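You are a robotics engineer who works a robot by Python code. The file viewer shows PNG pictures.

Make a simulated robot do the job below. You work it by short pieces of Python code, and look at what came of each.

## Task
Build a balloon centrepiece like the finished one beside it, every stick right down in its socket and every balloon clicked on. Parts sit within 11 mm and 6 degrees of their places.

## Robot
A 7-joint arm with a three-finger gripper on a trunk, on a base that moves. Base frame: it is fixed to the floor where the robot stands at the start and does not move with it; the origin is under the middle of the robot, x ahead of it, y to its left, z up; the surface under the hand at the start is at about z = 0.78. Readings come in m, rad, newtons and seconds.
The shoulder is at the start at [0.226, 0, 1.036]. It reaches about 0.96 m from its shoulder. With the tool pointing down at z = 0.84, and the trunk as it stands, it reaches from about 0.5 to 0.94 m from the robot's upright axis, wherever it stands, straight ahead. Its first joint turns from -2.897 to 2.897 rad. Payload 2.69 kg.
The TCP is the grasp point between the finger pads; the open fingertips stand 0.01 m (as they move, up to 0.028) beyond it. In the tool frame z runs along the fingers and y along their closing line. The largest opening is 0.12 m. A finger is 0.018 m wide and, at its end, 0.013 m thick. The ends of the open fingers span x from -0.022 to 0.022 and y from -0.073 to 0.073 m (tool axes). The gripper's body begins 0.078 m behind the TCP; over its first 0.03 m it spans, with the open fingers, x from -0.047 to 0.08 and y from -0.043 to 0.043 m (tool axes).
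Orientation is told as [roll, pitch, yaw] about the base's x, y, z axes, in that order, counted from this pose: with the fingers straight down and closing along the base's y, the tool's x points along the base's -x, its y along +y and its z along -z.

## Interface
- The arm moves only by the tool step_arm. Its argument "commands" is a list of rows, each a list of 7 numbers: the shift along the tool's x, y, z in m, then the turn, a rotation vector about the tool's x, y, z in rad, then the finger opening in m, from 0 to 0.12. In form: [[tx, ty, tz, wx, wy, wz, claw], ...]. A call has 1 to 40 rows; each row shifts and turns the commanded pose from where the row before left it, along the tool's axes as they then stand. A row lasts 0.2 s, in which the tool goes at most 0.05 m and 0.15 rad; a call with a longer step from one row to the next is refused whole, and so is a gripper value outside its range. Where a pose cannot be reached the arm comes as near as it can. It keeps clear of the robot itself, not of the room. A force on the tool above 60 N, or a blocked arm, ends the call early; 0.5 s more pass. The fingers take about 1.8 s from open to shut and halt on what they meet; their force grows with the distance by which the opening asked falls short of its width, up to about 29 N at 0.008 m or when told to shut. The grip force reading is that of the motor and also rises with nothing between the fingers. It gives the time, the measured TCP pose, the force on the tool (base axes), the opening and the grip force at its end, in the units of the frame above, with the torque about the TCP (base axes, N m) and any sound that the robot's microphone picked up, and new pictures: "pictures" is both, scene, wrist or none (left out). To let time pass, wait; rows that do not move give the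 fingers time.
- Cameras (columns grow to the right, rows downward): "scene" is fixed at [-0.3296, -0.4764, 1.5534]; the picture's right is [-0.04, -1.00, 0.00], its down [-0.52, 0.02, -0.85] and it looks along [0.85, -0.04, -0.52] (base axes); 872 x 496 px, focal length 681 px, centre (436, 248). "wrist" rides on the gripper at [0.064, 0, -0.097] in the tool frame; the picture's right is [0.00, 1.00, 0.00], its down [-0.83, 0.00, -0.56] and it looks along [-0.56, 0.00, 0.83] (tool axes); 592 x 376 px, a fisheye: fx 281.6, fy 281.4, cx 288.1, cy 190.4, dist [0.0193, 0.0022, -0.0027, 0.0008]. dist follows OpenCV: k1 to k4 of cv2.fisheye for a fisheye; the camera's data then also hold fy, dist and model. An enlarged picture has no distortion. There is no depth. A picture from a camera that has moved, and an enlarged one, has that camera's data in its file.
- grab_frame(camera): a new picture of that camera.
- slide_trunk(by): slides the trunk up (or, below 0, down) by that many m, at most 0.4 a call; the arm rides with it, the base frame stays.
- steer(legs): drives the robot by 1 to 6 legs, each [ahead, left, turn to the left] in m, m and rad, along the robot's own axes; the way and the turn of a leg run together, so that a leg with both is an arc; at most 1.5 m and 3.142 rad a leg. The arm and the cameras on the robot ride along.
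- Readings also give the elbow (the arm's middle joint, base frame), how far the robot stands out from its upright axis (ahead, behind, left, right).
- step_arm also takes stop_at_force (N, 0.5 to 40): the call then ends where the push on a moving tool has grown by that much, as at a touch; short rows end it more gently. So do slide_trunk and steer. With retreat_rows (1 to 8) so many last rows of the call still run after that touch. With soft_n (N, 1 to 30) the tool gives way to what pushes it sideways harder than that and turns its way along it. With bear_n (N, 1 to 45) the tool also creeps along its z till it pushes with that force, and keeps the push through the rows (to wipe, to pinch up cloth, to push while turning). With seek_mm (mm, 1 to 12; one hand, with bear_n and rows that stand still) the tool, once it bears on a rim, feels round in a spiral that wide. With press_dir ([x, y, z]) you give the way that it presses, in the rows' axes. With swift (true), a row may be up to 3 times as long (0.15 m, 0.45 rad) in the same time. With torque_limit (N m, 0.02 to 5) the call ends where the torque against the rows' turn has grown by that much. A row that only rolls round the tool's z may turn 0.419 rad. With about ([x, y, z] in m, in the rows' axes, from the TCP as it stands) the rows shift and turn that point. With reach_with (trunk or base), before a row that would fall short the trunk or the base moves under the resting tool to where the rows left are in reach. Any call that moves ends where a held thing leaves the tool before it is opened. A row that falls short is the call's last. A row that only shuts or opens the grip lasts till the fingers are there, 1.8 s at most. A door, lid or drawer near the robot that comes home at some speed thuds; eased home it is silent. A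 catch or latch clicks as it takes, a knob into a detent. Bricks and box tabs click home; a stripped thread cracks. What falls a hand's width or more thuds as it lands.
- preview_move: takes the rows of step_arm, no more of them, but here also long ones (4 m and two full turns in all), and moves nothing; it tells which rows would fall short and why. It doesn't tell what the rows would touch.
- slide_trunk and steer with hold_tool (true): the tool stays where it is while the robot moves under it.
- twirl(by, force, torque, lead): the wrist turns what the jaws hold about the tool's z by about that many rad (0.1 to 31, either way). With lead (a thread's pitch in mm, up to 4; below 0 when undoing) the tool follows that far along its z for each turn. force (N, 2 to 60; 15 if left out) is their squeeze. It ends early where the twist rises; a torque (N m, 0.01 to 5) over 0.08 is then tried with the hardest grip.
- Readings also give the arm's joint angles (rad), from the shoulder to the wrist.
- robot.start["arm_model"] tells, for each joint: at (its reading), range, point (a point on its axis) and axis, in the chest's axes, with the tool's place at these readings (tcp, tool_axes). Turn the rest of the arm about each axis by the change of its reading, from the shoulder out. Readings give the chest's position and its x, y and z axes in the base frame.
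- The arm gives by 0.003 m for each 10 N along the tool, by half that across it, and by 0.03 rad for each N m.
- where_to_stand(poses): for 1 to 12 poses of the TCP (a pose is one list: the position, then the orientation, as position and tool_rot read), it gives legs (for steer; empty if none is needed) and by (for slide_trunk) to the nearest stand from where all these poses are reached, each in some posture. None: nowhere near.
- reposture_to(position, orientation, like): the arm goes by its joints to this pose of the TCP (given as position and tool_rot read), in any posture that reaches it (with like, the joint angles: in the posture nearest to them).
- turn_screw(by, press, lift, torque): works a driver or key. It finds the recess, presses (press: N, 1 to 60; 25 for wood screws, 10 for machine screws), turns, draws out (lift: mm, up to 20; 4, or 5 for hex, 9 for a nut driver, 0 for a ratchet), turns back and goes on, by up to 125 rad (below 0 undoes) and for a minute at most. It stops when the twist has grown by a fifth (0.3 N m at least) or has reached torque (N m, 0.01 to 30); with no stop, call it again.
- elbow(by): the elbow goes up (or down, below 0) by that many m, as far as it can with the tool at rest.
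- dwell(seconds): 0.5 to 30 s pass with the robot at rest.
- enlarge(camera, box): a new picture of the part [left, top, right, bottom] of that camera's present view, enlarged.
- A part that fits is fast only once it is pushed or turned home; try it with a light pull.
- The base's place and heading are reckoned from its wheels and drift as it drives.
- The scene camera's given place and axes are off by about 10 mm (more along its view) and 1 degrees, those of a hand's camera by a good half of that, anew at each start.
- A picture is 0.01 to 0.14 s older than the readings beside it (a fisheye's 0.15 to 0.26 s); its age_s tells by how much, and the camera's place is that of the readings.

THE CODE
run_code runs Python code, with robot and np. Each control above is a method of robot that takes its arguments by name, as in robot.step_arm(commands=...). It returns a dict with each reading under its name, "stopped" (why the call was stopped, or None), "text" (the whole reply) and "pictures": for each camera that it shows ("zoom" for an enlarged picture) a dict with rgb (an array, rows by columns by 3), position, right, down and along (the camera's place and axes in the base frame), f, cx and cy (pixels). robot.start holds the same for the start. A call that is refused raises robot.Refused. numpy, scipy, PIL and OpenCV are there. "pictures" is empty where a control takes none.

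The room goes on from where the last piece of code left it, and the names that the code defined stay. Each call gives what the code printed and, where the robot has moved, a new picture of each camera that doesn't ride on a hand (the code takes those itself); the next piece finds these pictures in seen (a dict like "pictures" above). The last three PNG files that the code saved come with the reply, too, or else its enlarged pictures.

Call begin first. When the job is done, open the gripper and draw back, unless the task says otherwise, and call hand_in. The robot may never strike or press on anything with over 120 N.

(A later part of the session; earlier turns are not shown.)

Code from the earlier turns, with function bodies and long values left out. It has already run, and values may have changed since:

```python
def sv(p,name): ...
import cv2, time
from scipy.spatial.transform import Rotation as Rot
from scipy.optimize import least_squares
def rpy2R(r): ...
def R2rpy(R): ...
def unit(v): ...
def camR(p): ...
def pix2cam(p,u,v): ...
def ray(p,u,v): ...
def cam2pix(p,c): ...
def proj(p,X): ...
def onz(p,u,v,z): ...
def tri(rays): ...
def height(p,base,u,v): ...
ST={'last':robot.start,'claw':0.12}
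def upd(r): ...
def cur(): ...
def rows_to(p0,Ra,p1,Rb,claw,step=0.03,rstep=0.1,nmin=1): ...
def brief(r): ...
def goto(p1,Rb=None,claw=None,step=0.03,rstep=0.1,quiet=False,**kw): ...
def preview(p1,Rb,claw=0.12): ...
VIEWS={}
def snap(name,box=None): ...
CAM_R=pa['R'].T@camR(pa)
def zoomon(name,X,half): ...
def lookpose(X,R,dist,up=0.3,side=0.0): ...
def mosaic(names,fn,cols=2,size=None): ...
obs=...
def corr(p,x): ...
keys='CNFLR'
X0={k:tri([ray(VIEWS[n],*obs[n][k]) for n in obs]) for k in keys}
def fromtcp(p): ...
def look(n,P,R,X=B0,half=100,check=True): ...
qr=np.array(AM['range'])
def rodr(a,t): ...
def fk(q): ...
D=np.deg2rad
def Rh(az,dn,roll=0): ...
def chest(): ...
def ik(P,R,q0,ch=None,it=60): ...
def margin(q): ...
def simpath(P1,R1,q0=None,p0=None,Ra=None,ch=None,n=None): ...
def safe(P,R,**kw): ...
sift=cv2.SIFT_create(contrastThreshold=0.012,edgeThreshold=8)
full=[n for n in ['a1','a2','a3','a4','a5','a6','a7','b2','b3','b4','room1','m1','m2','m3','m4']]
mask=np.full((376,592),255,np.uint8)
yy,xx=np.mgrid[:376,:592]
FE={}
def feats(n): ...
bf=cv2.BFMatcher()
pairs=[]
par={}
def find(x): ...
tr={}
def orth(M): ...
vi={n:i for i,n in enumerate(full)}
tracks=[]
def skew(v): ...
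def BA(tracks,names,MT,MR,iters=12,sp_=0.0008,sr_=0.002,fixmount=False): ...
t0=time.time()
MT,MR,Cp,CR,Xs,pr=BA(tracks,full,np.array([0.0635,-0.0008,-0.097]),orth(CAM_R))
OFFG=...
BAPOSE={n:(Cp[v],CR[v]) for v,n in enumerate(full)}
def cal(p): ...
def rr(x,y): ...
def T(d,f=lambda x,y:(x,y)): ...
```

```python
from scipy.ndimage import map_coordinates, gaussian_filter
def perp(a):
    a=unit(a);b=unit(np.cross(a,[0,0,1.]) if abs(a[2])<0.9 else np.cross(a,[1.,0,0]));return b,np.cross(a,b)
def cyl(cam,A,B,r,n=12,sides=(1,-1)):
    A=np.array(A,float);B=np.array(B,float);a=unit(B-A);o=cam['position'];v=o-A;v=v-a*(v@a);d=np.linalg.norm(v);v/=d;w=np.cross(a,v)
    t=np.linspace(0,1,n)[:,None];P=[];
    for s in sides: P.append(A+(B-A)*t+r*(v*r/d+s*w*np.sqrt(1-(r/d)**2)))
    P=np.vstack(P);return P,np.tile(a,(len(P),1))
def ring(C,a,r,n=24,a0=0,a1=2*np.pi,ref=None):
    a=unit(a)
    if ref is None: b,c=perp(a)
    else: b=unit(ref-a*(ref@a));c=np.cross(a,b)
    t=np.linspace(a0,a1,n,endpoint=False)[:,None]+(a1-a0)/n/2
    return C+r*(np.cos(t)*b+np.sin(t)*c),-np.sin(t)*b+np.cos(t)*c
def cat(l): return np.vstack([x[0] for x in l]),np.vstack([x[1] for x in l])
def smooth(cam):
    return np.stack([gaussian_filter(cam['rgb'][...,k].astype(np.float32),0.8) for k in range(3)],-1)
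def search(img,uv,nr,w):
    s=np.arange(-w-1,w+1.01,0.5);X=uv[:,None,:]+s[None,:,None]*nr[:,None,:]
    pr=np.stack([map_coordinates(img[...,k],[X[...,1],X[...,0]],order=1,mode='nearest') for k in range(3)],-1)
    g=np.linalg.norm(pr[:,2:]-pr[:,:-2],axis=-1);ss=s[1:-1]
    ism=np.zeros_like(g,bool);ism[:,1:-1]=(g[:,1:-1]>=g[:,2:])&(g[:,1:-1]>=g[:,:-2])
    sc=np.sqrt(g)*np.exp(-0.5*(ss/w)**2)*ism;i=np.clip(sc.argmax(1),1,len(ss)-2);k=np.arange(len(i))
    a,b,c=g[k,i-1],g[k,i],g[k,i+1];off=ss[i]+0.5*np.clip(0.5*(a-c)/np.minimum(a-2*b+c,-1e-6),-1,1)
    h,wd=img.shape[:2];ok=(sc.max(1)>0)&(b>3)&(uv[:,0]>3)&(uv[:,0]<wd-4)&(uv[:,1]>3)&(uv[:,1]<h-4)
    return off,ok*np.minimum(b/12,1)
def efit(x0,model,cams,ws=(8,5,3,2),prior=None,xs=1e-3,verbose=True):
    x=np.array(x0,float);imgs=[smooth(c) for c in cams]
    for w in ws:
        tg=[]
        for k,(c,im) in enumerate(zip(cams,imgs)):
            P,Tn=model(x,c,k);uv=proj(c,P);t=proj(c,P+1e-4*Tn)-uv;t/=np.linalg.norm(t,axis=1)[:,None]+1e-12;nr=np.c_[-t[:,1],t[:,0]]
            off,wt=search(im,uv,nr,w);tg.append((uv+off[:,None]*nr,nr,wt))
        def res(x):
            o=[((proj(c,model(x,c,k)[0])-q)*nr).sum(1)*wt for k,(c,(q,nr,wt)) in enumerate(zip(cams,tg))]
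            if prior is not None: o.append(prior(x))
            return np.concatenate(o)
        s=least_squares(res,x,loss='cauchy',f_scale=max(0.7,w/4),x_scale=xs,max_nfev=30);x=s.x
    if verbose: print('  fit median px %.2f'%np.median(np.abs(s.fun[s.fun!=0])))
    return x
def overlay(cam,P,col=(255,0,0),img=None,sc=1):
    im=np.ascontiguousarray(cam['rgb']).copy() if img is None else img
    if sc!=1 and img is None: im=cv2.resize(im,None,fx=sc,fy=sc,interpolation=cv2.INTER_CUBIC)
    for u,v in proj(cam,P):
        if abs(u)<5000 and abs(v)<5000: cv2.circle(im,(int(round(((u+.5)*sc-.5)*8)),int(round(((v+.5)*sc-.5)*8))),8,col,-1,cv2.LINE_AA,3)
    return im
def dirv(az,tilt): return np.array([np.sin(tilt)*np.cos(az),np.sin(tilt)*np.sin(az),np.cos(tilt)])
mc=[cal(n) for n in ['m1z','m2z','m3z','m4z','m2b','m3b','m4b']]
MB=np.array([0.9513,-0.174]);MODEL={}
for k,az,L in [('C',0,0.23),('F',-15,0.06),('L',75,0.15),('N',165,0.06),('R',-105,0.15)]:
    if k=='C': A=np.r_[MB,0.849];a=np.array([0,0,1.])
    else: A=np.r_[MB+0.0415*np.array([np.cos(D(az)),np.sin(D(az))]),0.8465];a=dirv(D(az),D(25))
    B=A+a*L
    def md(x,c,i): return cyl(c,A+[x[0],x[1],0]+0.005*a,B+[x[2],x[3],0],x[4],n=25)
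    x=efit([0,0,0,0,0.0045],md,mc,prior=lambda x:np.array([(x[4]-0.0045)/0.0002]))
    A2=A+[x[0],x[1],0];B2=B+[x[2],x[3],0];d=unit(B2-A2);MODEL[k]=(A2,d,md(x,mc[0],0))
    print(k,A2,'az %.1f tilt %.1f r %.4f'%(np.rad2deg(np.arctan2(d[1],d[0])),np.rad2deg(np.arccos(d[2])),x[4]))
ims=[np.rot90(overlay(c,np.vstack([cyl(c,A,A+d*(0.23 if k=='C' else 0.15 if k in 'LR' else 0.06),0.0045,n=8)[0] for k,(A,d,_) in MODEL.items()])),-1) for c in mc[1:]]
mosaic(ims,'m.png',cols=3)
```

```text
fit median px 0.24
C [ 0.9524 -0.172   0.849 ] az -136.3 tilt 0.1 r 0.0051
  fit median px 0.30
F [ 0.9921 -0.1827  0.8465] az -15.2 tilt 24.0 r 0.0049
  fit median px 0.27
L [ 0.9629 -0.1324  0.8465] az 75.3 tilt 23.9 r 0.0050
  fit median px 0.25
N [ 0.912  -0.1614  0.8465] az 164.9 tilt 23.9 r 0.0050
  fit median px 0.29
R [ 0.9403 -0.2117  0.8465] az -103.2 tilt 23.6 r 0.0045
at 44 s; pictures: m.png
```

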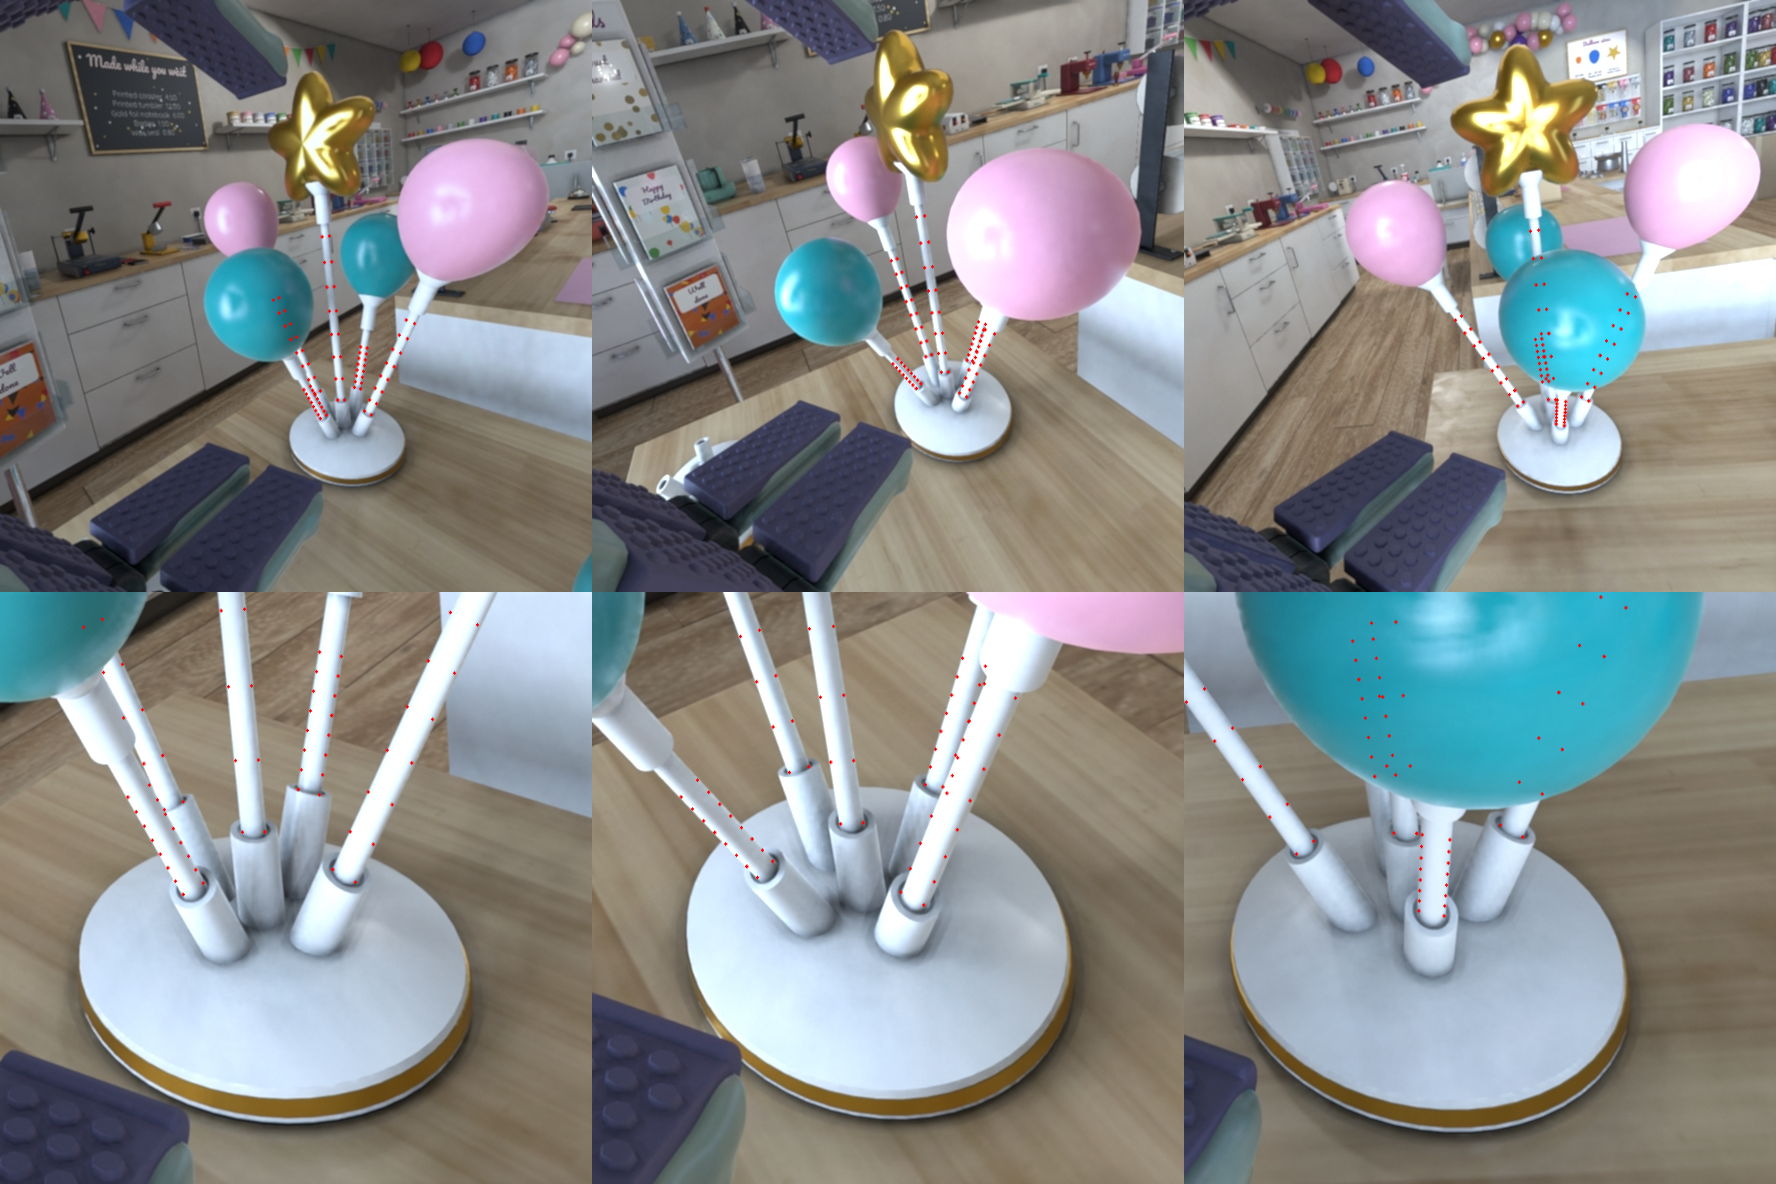

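```python
def sockets(x):
    # x: cx,cy,zC,yaw,rad,dz,tilt
    out={'C':(np.array([x[0],x[1],x[2]]),np.array([0,0,1.]))}
    for i,k in enumerate('FLNR'):
        az=x[3]+i*np.pi/2
        out[k]=(np.array([x[0]+x[4]*np.cos(az),x[1]+x[4]*np.sin(az),x[2]+x[5]]),dirv(az,x[6]))
    return out
def basemodel(x,c,i):
    l=[]
    for k,(M,a) in sockets(x).items():
        l+=[ring(M,a,x[7],20),ring(M,a,x[8],16),cyl(c,M-0.002*a,M-0.022*a,x[7],6)]
    l.append(ring(np.array([x[0],x[1],x[9]]),[0,0,1],x[10],60))
    return cat(l)
bc=[cal(n) for n in ['a1z','a2z','a3z','a4z','a5z','a6z','a7z','b4z']]
xb=efit([0.6342,-0.0601,0.849,D(-18.7),0.0415,-0.0025,D(24),0.010,0.007,0.795,0.075],basemodel,bc,ws=(6,4,3,2,2))
print(xb,np.rad2deg(xb[[3,6]]))
mosaic([overlay(c,basemodel(xb,c,0)[0]) for c in [bc[0],bc[1],bc[3],bc[5]]],'m.png')
```

```text
code18:8: RuntimeWarning: invalid value encountered in sqrt
  for s in sides: P.append(A+(B-A)*t+r*(v*r/d+s*w*np.sqrt(1-(r/d)**2)))
Traceback (most recent call last):
  File "code19", line 16, in <module>
    xb=efit([0.6342,-0.0601,0.849,D(-18.7),0.0415,-0.0025,D(24),0.010,0.007,0.795,0.075],basemodel,bc,ws=(6,4,3,2,2))
  File "code18", line 39, in efit
    s=least_squares(res,x,loss='cauchy',f_scale=max(0.7,w/4),x_scale=xs,max_nfev=30);x=s.x
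ValueError: Residuals are not finite in the initial point.
at 44 s; pictures: none, as the robot has not moved
```

```python
def cyl(cam,A,B,r,n=12,sides=(1,-1)):
    A=np.array(A,float);B=np.array(B,float);a=unit(B-A);o=cam['position'];v=o-A;v=v-a*(v@a);d=np.linalg.norm(v);v/=d;w=np.cross(a,v);d=max(d,r*1.05)
    t=np.linspace(0,1,n)[:,None];P=[];
    for s in sides: P.append(A+(B-A)*t+r*(v*r/d+s*w*np.sqrt(1-(r/d)**2)))
    P=np.vstack(P);return P,np.tile(a,(len(P),1))
xb=efit([0.6342,-0.0601,0.849,D(-18.7),0.0415,-0.0025,D(24),0.010,0.007,0.795,0.075],basemodel,bc,ws=(6,4,3,2,2))
print(xb,np.rad2deg(xb[[3,6]]))
mosaic([overlay(c,basemodel(xb,c,0)[0]) for c in [bc[0],bc[1],bc[3],bc[5]]],'m.png')
```

```text
fit median px 0.42
[ 0.6343 -0.0601  0.8502 -0.3291  0.0418 -0.003   0.4254  0.0095  0.0067  0.8145  0.061 ] [-18.8532  24.3754]
at 44 s; pictures: m.png
```

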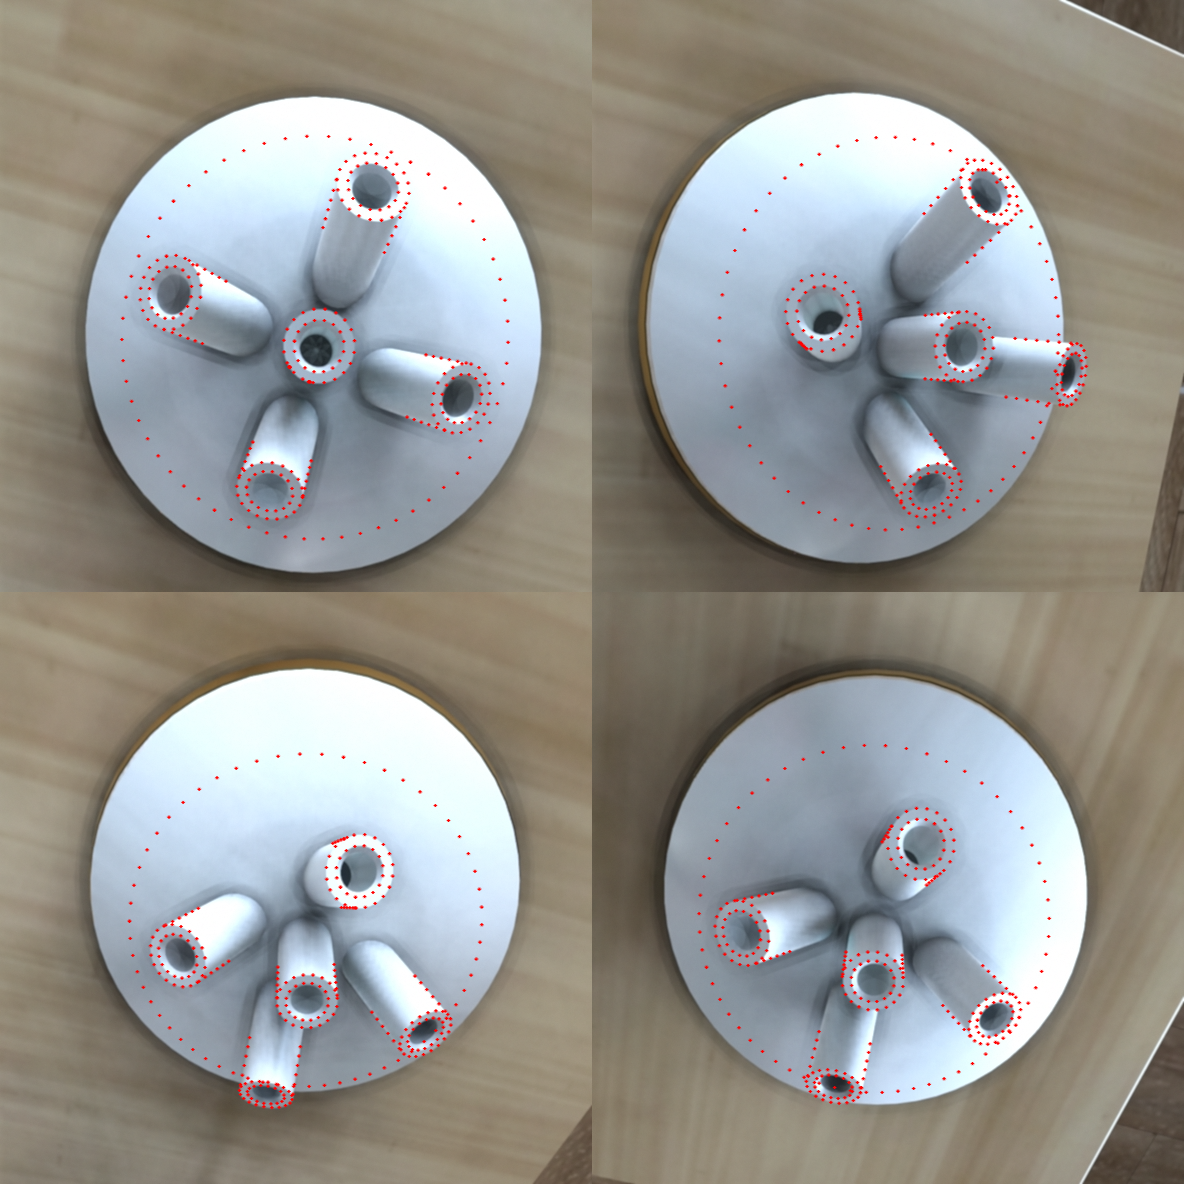

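```python
xb[9]=0.795;xb[10]=0.079
xb=efit(xb,basemodel,bc,ws=(6,4,3,2,2));print(xb,np.rad2deg(xb[[3,6]]))
BAL=[np.array(b) for b in [[0.715,-0.435],[0.678,-0.565],[0.64,-0.695],[0.603,-0.825],[0.566,-0.955]]]
safe([0.64,-0.2,1.08],Rh(-45,30,0),quiet=True)
for n,P,R in [('c1',[0.66,-0.28,0.93],Rh(-65,15,0)),('c2',[0.61,-0.33,0.92],Rh(-40,20,0))]:
    r=safe(P,R,quiet=True)
    if r is None: continue
    upd(robot.dwell(seconds=0.5));print(ST['last']['elbow'],ST['last']['joint angles'])
    snap(n);zoomon(n+'z',np.r_[BAL[0],0.87],130);zoomon(n+'n',np.r_[BAL[0],0.82],45)
mosaic([n+s for n in ['c1','c2'] for s in ['','z','n'] if n in VIEWS],'m.png',cols=3)
```

```text
fit median px 0.44
[ 0.6342 -0.0601  0.8502 -0.329   0.0418 -0.003   0.4254  0.0095  0.0067  0.7954  0.0782] [-18.8478  24.3756]
t 49.6 pos [ 0.6578 -0.2818  0.9286] rpy [-0.008  1.313  1.994] F [-0.3, 0.1, -0.5] open 0.12 grip 0.1 stopped None
   err 0.0032 m 0.0070 rad q [-0.946, 0.913, 1.428, 2.337, 2.119, 0.791, -0.099]
[0.4241, 0.2131, 0.8202] [-0.946, 0.913, 1.426, 2.339, 2.119, 0.794, -0.103]
NOT MOVED: would fall short: row 3 (row 3: joint 5 at its end (1 is at the shoulder); short by 0.013 m and 0.087 rad; another posture of the arm reaches the last pose; with reach_with the robot looks for a place from which the rows are in reach)
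at 50 s; pictures: scene, m.png
```

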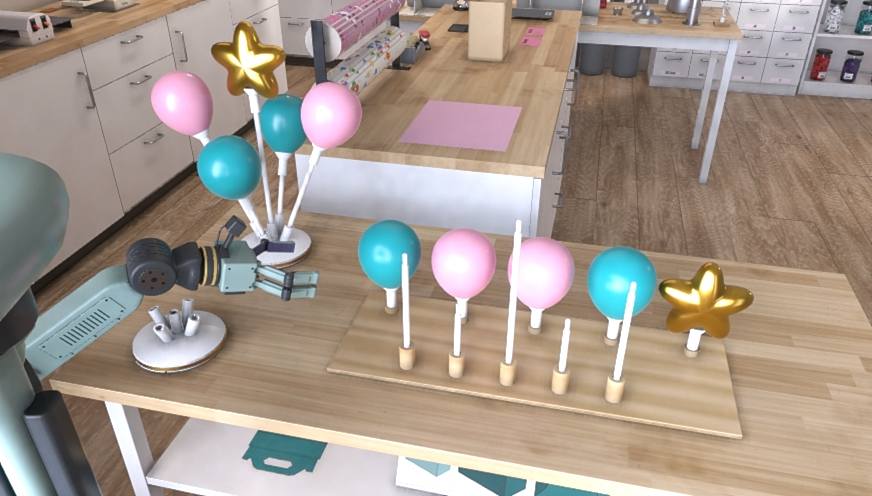

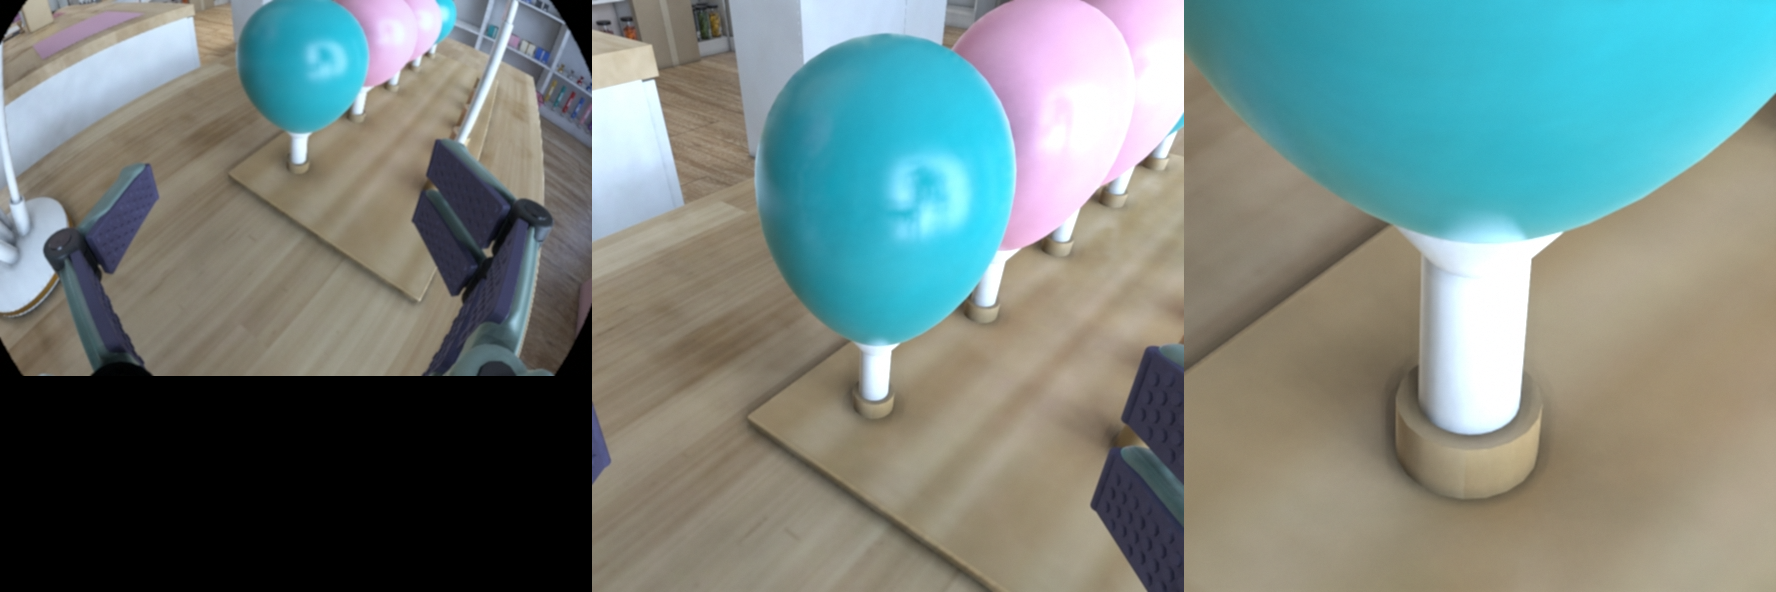

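```python
r=upd(robot.elbow(by=0.3));print(r['text'])
def info():
    r=ST['last'];print('elbow',r['elbow'],'q',r['joint angles'])
def pred(P,R):
    qs,ok=simpath(np.array(P,float),R);c,A=chest();E=np.array([A@fk(q)[2][3]+c for q in qs]);return ok,qs[-1],E[-1],E[:,2].min()
for P,R in [([0.61,-0.33,0.92],Rh(-40,20,0)),([0.76,-0.30,0.92],Rh(-95,15,0)),([0.50,-0.36,1.0],Rh(-45,15,0))]:
    print(pred(P,R),preview(P,R))
```

```text
time: 51.9
position: [0.6576, -0.2819, 0.9283]
tool_rot: [-0.003, 1.312, 2.003]
force: [-0.3, -0.2, -0.9]
wrist_torque: [-0.01, -0.01, 0.02]
opening: 0.12
grip_force: 0.1
joint angles: [-0.939, 1.604, 1.744, 2.337, 2.806, 0.281, -1.194]
elbow: [0.4678, 0.2714, 1.0446]
out of reach, approached as far as the arm can: row 1
trunk travel left (down, up): [-0.613, 0.0]
robot x, y, heading: [0.001, -0.001, 0.003]
stands out: [0.728, 0.306, 0.337, 0.326]
chest position: [0.1255, -0.0005, 1.0389]
chest axes: [[1.0, 0.0, -0.0002], [0.0, 1.0, 0.0], [0.0002, 0.0, 1.0]]
(False, array([-0.5201,  1.6976,  1.724 ,  2.5153,  2.8623,  1.246 , -1.6559]), array([0.5533, 0.147 , 1.079 ]), np.float64(0.8197830766185241)) would fall short: row 3 (row 3: joint 5 at its end (1 is at the shoulder); short by 0.012 m and 0.07 rad; another posture of the arm reaches the last pose; with reach_with the robot looks for a place from which the rows are in reach)
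(True, array([-0.5714,  1.815 ,  1.9867,  1.5574,  2.8279, -0.7467, -1.2629]), array([0.5397, 0.1631, 1.1121]), np.float64(1.0673263392903978)) every row is in reach
(False, array([-0.2341,  2.1642,  1.6064,  2.5656,  2.5909,  1.3511, -2.0299]), array([0.5247, 0.0345, 1.2391]), np.float64(1.0204301570812104)) would fall short: row 2, 3, 4 (row 2: joint 4 at its end (1 is at the shoulder); short by 0.018 m and 0.035 rad; the last pose is in reach with the trunk moved by -0.15 m; with reach_with the robot looks for a place from which the rows are in reach)
at 52 s; pictures: scene
```

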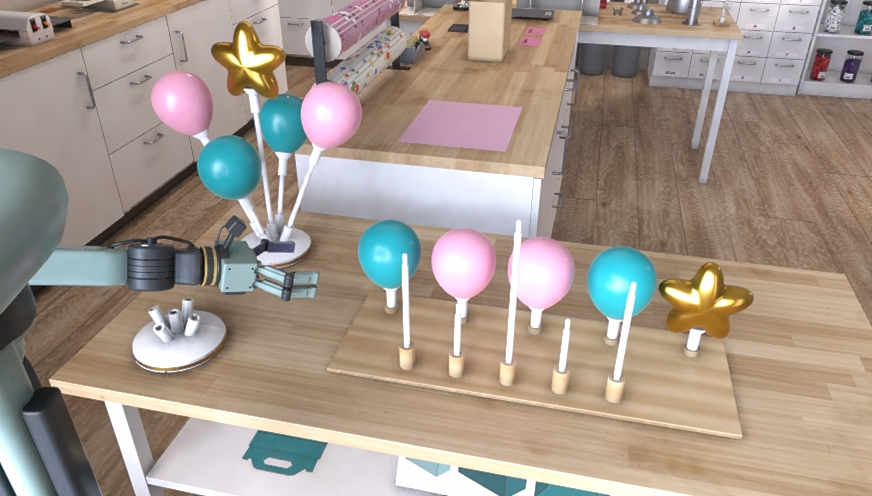

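```python
STK=[np.array(b) for b in [[0.558,-0.462],[0.535,-0.545],[0.511,-0.627],[0.489,-0.709],[0.466,-0.79]]]
for n,P,R in [('c2',[0.69,-0.33,0.915],Rh(-85,15,0)),('c3',[0.66,-0.33,1.03],Rh(-105,10,0))]:
    print(pred(P,R))
    r=safe(P,R,quiet=True)
    if r is None: continue
    upd(robot.dwell(seconds=0.5));info()
    snap(n);zoomon(n+'z',np.r_[BAL[0],0.87],150);zoomon(n+'n',np.r_[BAL[0],0.82],55);zoomon(n+'s',np.r_[STK[1],0.92],150)
mosaic([n+s for n in ['c2','c3'] for s in ['z','n','s'] if n in VIEWS],'m.png',cols=3)
```

```text
(True, array([-0.6976,  1.7644,  1.8756,  1.9561,  2.7711, -0.2705, -1.1908]), array([0.5195, 0.2019, 1.0977]), np.float64(1.0601258540253704))
elbow [0.5208, 0.1933, 1.1227] q [-0.677, 1.838, 1.925, 1.953, 2.545, -0.316, -1.007]
(True, array([-0.6225,  2.0455,  1.8945,  1.7894,  2.592 , -0.8207, -1.2062]), array([0.5106, 0.1627, 1.1923]), np.float64(1.13938501709147))
t 54.9 pos [ 0.6639 -0.3292  1.0292] rpy [0.007 1.394 1.313] F [0.7, 0.2, -0.2] open 0.12 grip 0.2 stopped None
   err 0.0041 m 0.0039 rad q [-0.611, 2.063, 1.916, 1.768, 2.573, -0.85, -1.199]
elbow [0.5094, 0.1583, 1.1971] q [-0.611, 2.061, 1.916, 1.768, 2.573, -0.85, -1.196]
at 55 s; pictures: scene, m.png
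```

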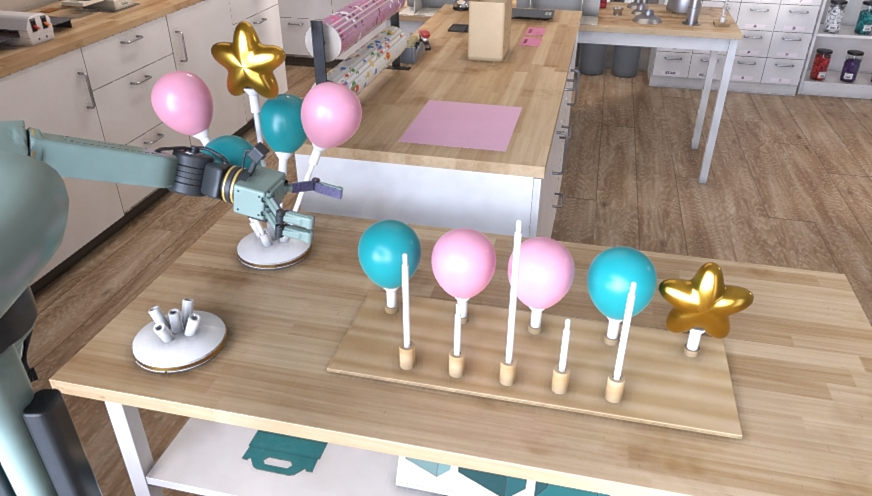

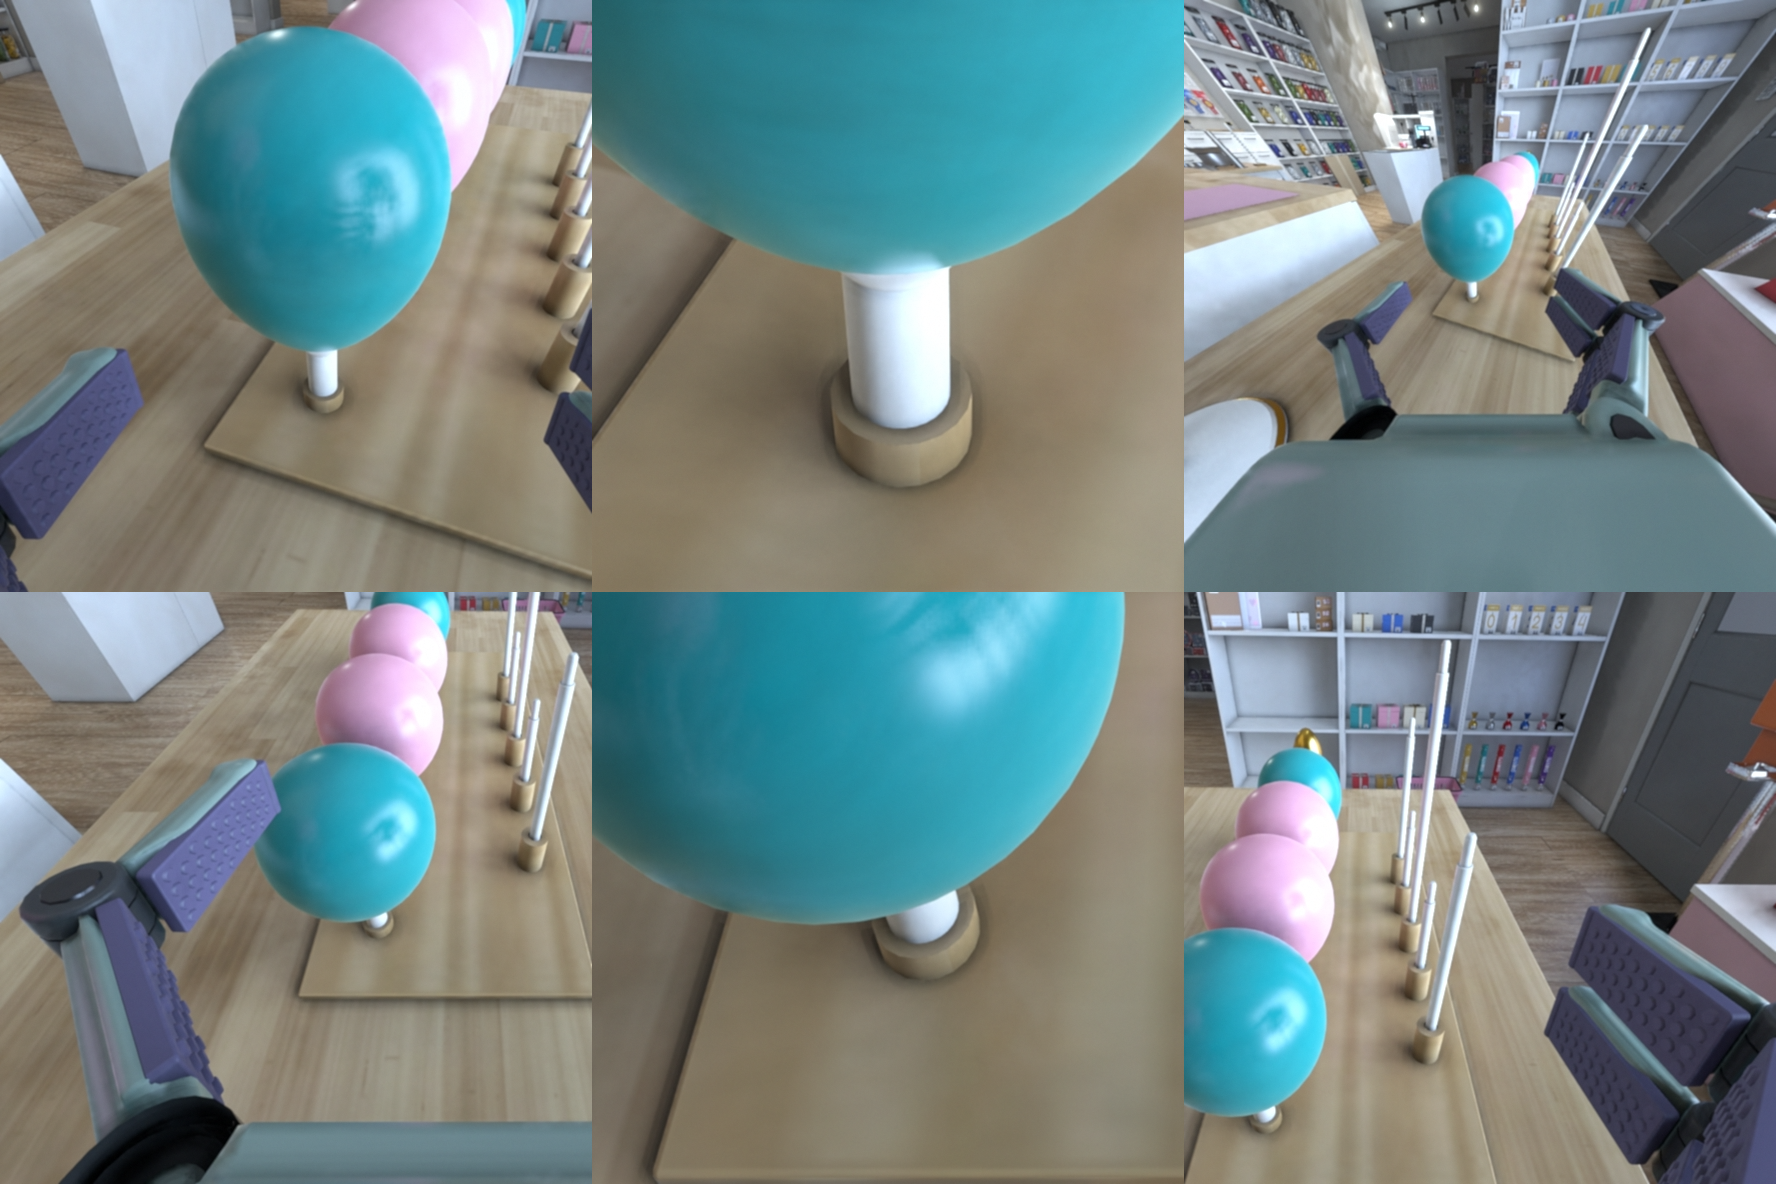

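```python
c=T({'c1n':(285,402),'c2n':(309,395),'c3n':(334,325)});print('collar top',c)
print('collar front bottom c1',T({'c1n':(283,497)}) if 0 else '')
nc=[cal(n) for n in ['c1n','c2n','c3n']]
def neckmodel(x,c,i):
    o=np.array([x[0],x[1],0]);Z=np.array([0,0,1.]);v=c['position']-o;v[2]=0
    l=[ring(o+Z*x[2],Z,x[3],20,-1.8,1.8,v),ring(o+Z*x[2],Z,x[4],14,-1.4,1.4,v),ring(o+Z*x[5],Z,x[3],14,-1.4,1.4,v)]
    if i<2: l+=[cyl(c,o+Z*(x[2]+.002),o+Z*(x[2]+.026),x[4],10),ring(o+Z*x[6],Z,x[4],10,-1.2,1.2,v)]
    return cat(l)
xn=efit([c[0][0],c[0][1],c[0][2],0.012,0.008,c[0][2]-0.012,c[0][2]+0.03],neckmodel,nc,ws=(14,8,5,3));print(xn)
ims=[overlay(c_,neckmodel(xn,c_,i)[0]) for i,c_ in enumerate(nc)]
# balloon profile: silhouette as envelope
def tealmask(im):
    h=cv2.cvtColor(im,cv2.COLOR_RGB2HSV);m=((h[...,0]>80)&(h[...,0]<105)&(h[...,1]>70)).astype(np.uint8)
    n,lab,st,_=cv2.connectedComponentsWithStats(m);m=(lab==1+st[1:,4].argmax()).astype(np.uint8)
    return max(cv2.findContours(m,cv2.RETR_EXTERNAL,cv2.CHAIN_APPROX_NONE)[0],key=len)[:,0,:].astype(float)
zs=np.arange(0.83,0.99,0.005);prof=[]
for n in ['c1z','c2z']:
    cm=cal(n);ct=cv2.convexHull(tealmask(cm['rgb']).astype(np.float32))[:,0,:];ct=np.vstack([ct[i]+(ct[(i+1)%len(ct)]-ct[i])*t for i in range(len(ct)) for t in np.linspace(0,1,8,endpoint=False)])
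    ds=np.array([ray(cm,*a)[1] for a in ct]);o=cm['position']
    prof.append([np.min(np.hypot(*((o+ds*((z-o[2])/ds[:,2])[:,None])[:,:2]-xn[:2]).T)) for z in zs])
print(np.c_[zs,np.array(prof).T])
mosaic(ims,'m.png',cols=3)
```

```text
collar top (array([ 0.7124, -0.4291,  0.804 ]), array([0.3, 0.4, 0.1]))
collar front bottom c1 
  fit median px 0.38
[ 0.7124 -0.4289  0.8053  0.0126  0.0088  0.7935  0.8385]
[[0.83   0.0123 0.0048]
 [0.835  0.0057 0.0005]
 [0.84   0.0009 0.0058]
 [0.845  0.0074 0.0111]
 [0.85   0.0139 0.0164]
 [0.855  0.0203 0.0217]
 [0.86   0.0262 0.027 ]
 [0.865  0.0309 0.0314]
 [0.87   0.0351 0.0355]
 [0.875  0.0387 0.0391]
 [0.88   0.042  0.0422]
 [0.885  0.0448 0.0449]
 [0.89   0.0474 0.0473]
 [0.895  0.0493 0.0495]
 [0.9    0.051  0.0511]
 [0.905  0.0523 0.0525]
 [0.91   0.0533 0.0534]
 [0.915  0.0537 0.0539]
 [0.92   0.0542 0.054 ]
 [0.925  0.054  0.0541]
 [0.93   0.0535 0.0534]
 [0.935  0.0524 0.0523]
 [0.94   0.0509 0.051 ]
 [0.945  0.0489 0.0491]
 [0.95   0.0465 0.0464]
 [0.955  0.0433 0.0428]
 [0.96   0.0388 0.0378]
 [0.965  0.0326 0.031 ]
 [0.97   0.0239 0.0215]
 [0.975  0.0044 0.0016]
 [0.98   0.0265 0.0382]
 [0.985  0.0578 0.0749]
 [0.99   0.0891 0.1116]]
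at 55 s; pictures: m.png
```

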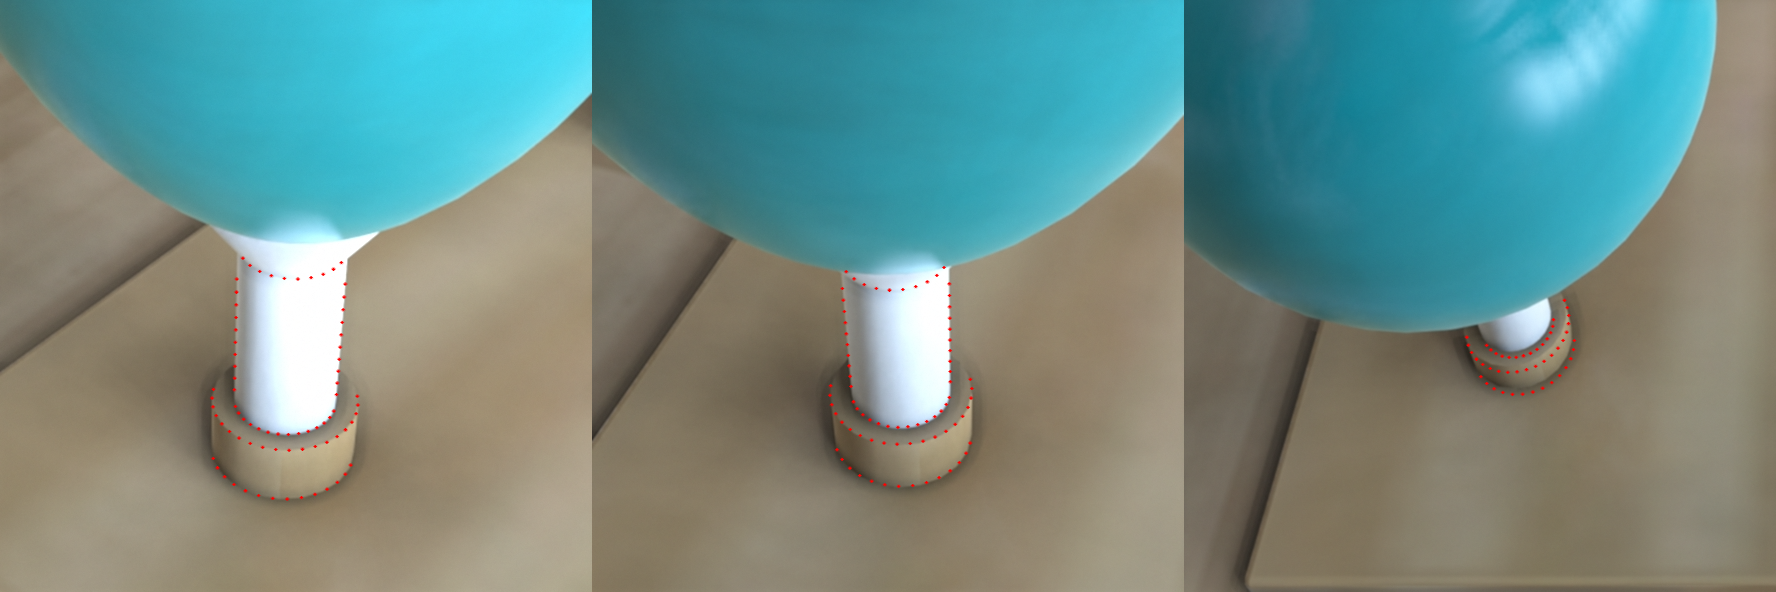

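```python
SOCK=sockets(np.r_[xb[:6],D(24)])
def Rstick(a,az,g):
    # tool frame holding a stick with up-axis a; approach azimuth az; pitched down by g from the stick's perpendicular
    h=np.array([np.cos(D(az)),np.sin(D(az)),0]);y=unit(np.cross(h,a));f=np.cross(a,y)
    z=np.cos(D(g))*f-np.sin(D(g))*a;return np.c_[np.cross(y,z),y,z]
print(np.abs(Rstick(np.array([0,0,1.]),-64,25)-Rh(-64,25)).max())
rng=np.random.default_rng(0)
def family(P,R,ch=None,n=60,left=True):
    out=[];c,A=ch if ch is not None else chest()
    for i in range(n):
        q0=rng.uniform(qr[:,0],qr[:,1]);q0[:4]=[rng.uniform(-1.5,1),rng.uniform(0.8,2.1),rng.uniform(0.6,2.2)*(1 if left else -1),rng.uniform(1,2.4)]
        q,ok=ik(P,R,q0,ch,it=40)
        if ok and (q[2]>0)==left and q[1]>0: out.append((q,A@fk(q)[2][3]+c))
    return out
def showfam(name,P,R,ch=None,zs=(0.95,1.05,1.15),left=True):
    f=family(P,R,ch,left=left);print(name,P,len(f))
    for sg in (1,-1):
        ff=[x for x in f if np.sign(x[0][5])==sg];done=set()
        for z in zs:
            if not ff: continue
            i=min(range(len(ff)),key=lambda i:abs(ff[i][1][2]-z))
            if i not in done: done.add(i);print('    ',np.round(ff[i][0],2),'elbow',np.round(ff[i][1],2),'m %.2f'%margin(ff[i][0]))
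Z=np.array([0,0,1.])
for i in (0,2,4): showfam('pick%d'%i,np.r_[STK[i],0.89],Rstick(Z,-64,25))
for k,(M,a) in SOCK.items(): showfam(k,M+0.06*a,Rstick(a,-64,25))
```

```text
1.1102230246251565e-16
pick0 [ 0.558 -0.462  0.89 ] 43
     [-0.31  1.26  1.58  2.29  2.71  1.03 -1.01] elbow [0.56 0.07 0.93] m 0.15
     [-0.28  1.62  1.74  2.29  2.78  0.89 -1.41] elbow [0.58 0.07 1.05] m 0.08
     [-0.23  1.83  1.85  2.29  2.86  0.82 -1.69] elbow [0.58 0.05 1.12] m 0.00
     [-0.31  1.29  1.59  2.28 -0.43 -1.01  2.1 ] elbow [0.57 0.07 0.94] m 0.28
     [-0.29  1.59  1.72  2.28 -0.37 -0.9   1.76] elbow [0.58 0.07 1.04] m 0.28
     [-0.2   1.94  1.91  2.28 -0.23 -0.79  1.3 ] elbow [0.57 0.03 1.16] m 0.23
pick2 [ 0.511 -0.627  0.89 ] 36
     [ 0.2   1.36  1.54  1.89  2.78  1.08 -1.2 ] elbow [ 0.56 -0.11  0.96] m 0.09
     [ 0.21  1.57  1.69  1.89  2.74  1.   -1.42] elbow [ 0.57 -0.11  1.03] m 0.12
     [ 0.3   1.9   1.95  1.89  2.72  0.86 -1.81] elbow [ 0.55 -0.13  1.14] m 0.14
     [ 0.21  1.29  1.49  1.89 -0.35 -1.1   2.02] elbow [ 0.56 -0.11  0.94] m 0.67
     [ 0.22  1.63  1.74  1.89 -0.41 -0.98  1.65] elbow [ 0.57 -0.11  1.05] m 0.53
     [ 0.31  1.91  1.97  1.89 -0.42 -0.86  1.31] elbow [ 0.54 -0.13  1.15] m 0.25
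pick4 [ 0.466 -0.79   0.89 ] 34
     [ 0.72  1.26  1.27  1.29  2.85  1.   -1.  ] elbow [ 0.46 -0.25  0.94] m 0.01
     [ 0.7   1.62  1.76  1.29  2.61  0.86 -1.41] elbow [ 0.48 -0.26  1.05] m 0.25
     [ 0.8   1.86  2.13  1.29  2.48  0.71 -1.72] elbow [ 0.45 -0.27  1.12] m 0.30
     [ 0.7   1.33  1.38  1.29 -0.34 -0.98  2.05] elbow [ 0.47 -0.25  0.96] m 0.83
     [ 0.71  1.66  1.82  1.29 -0.55 -0.83  1.68] elbow [ 0.48 -0.26  1.06] m 0.50
     [ 0.85  1.93  2.27  1.29 -0.69 -0.65  1.31] elbow [ 0.43 -0.28  1.14] m 0.23
C [ 0.6342 -0.0601  0.9102] 51
     [-1.58  1.44  1.61  2.35  1.11  0.6   0.64] elbow [0.26 0.36 0.99] m 0.21
     [-1.58  1.5   1.63  2.35  1.06  0.56  0.68] elbow [0.26 0.36 1.01] m 0.21
     [-1.51  1.92  1.82  2.35  0.03  0.31  1.59] elbow [0.28 0.34 1.15] m 0.21
     [-1.58  1.36  1.57  2.35 -1.94 -0.68 -2.56] elbow [0.26 0.35 0.96] m 0.21
     [-1.57  1.63  1.69  2.35 -2.29 -0.44 -2.29] elbow [0.26 0.36 1.06] m 0.21
     [-1.53  1.85  1.79  2.35 -2.86 -0.32 -1.78] elbow [0.28 0.35 1.13] m 0.00
F [ 0.6969 -0.0815  0.9021] 40
     [-1.17  1.23  1.31  2.01  1.28  1.21  0.22] elbow [0.39 0.3  0.93] m 0.56
     [-1.22  1.51  1.5   2.01  1.03  0.95  0.35] elbow [0.38 0.33 1.02] m 0.56
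     [-1.19  1.93  1.77  2.01  0.47  0.66  0.77] elbow [0.38 0.3  1.16] m 0.24
     [-1.21  1.41  1.43  2.01 -2.01 -1.04 -2.84] elbow [0.39 0.32 0.99] m 0.16
     [-1.22  1.62  1.57  2.01 -2.23 -0.86 -2.71] elbow [0.38 0.33 1.06] m 0.29
     [-1.19  1.96  1.79  2.01 -2.73 -0.65 -2.32] elbow [0.38 0.3  1.17] m 0.13
L [0.6556 0.0025 0.9021] 43
     [-1.69  1.17  1.65  2.12  0.72  0.79  0.92] elbow [0.22 0.33 0.9 ] m 0.44
     [-1.59  1.66  1.92  2.12 -0.13  0.63  1.65] elbow [0.25 0.36 1.06] m 0.44
     [-1.37  2.04  2.22  2.12 -0.81  0.84  2.23] elbow [0.32 0.32 1.18] m 0.12
     [-1.67  1.36  1.75  2.12 -2.69 -0.68 -1.99] elbow [0.23 0.35 0.96] m 0.17
     [-1.56  1.73  1.96  2.12  2.86 -0.65 -1.36] elbow [0.26 0.36 1.08] m 0.00
     [-1.46  1.92  2.11  2.12  2.51 -0.74 -1.06] elbow [0.3  0.34 1.15] m 0.24
N [ 0.5716 -0.0388  0.9021] 47
     [-1.9   1.38  1.87  2.47  0.6   0.48  1.68] elbow [0.15 0.34 0.96] m 0.10
     [-1.79  1.66  1.97  2.47 -0.16  0.41  2.39] elbow [0.18 0.36 1.06] m 0.10
     [-1.64  1.94  2.12  2.47 -0.81  0.56  2.99] elbow [0.23 0.34 1.15] m 0.01
     [-1.89  1.39  1.88  2.47 -2.56 -0.47 -1.44] elbow [0.15 0.34 0.96] m 0.10
     [-1.77  1.71  1.99  2.47  2.86 -0.42 -0.64] elbow [0.19 0.36 1.07] m 0.00
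     [-1.57  2.04  2.19  2.47  2.18 -0.65 -0.02] elbow [0.25 0.33 1.18] m 0.10
R [ 0.6129 -0.1228  0.9021] 0
at 55 s; pictures: none, as the robot has not moved
```

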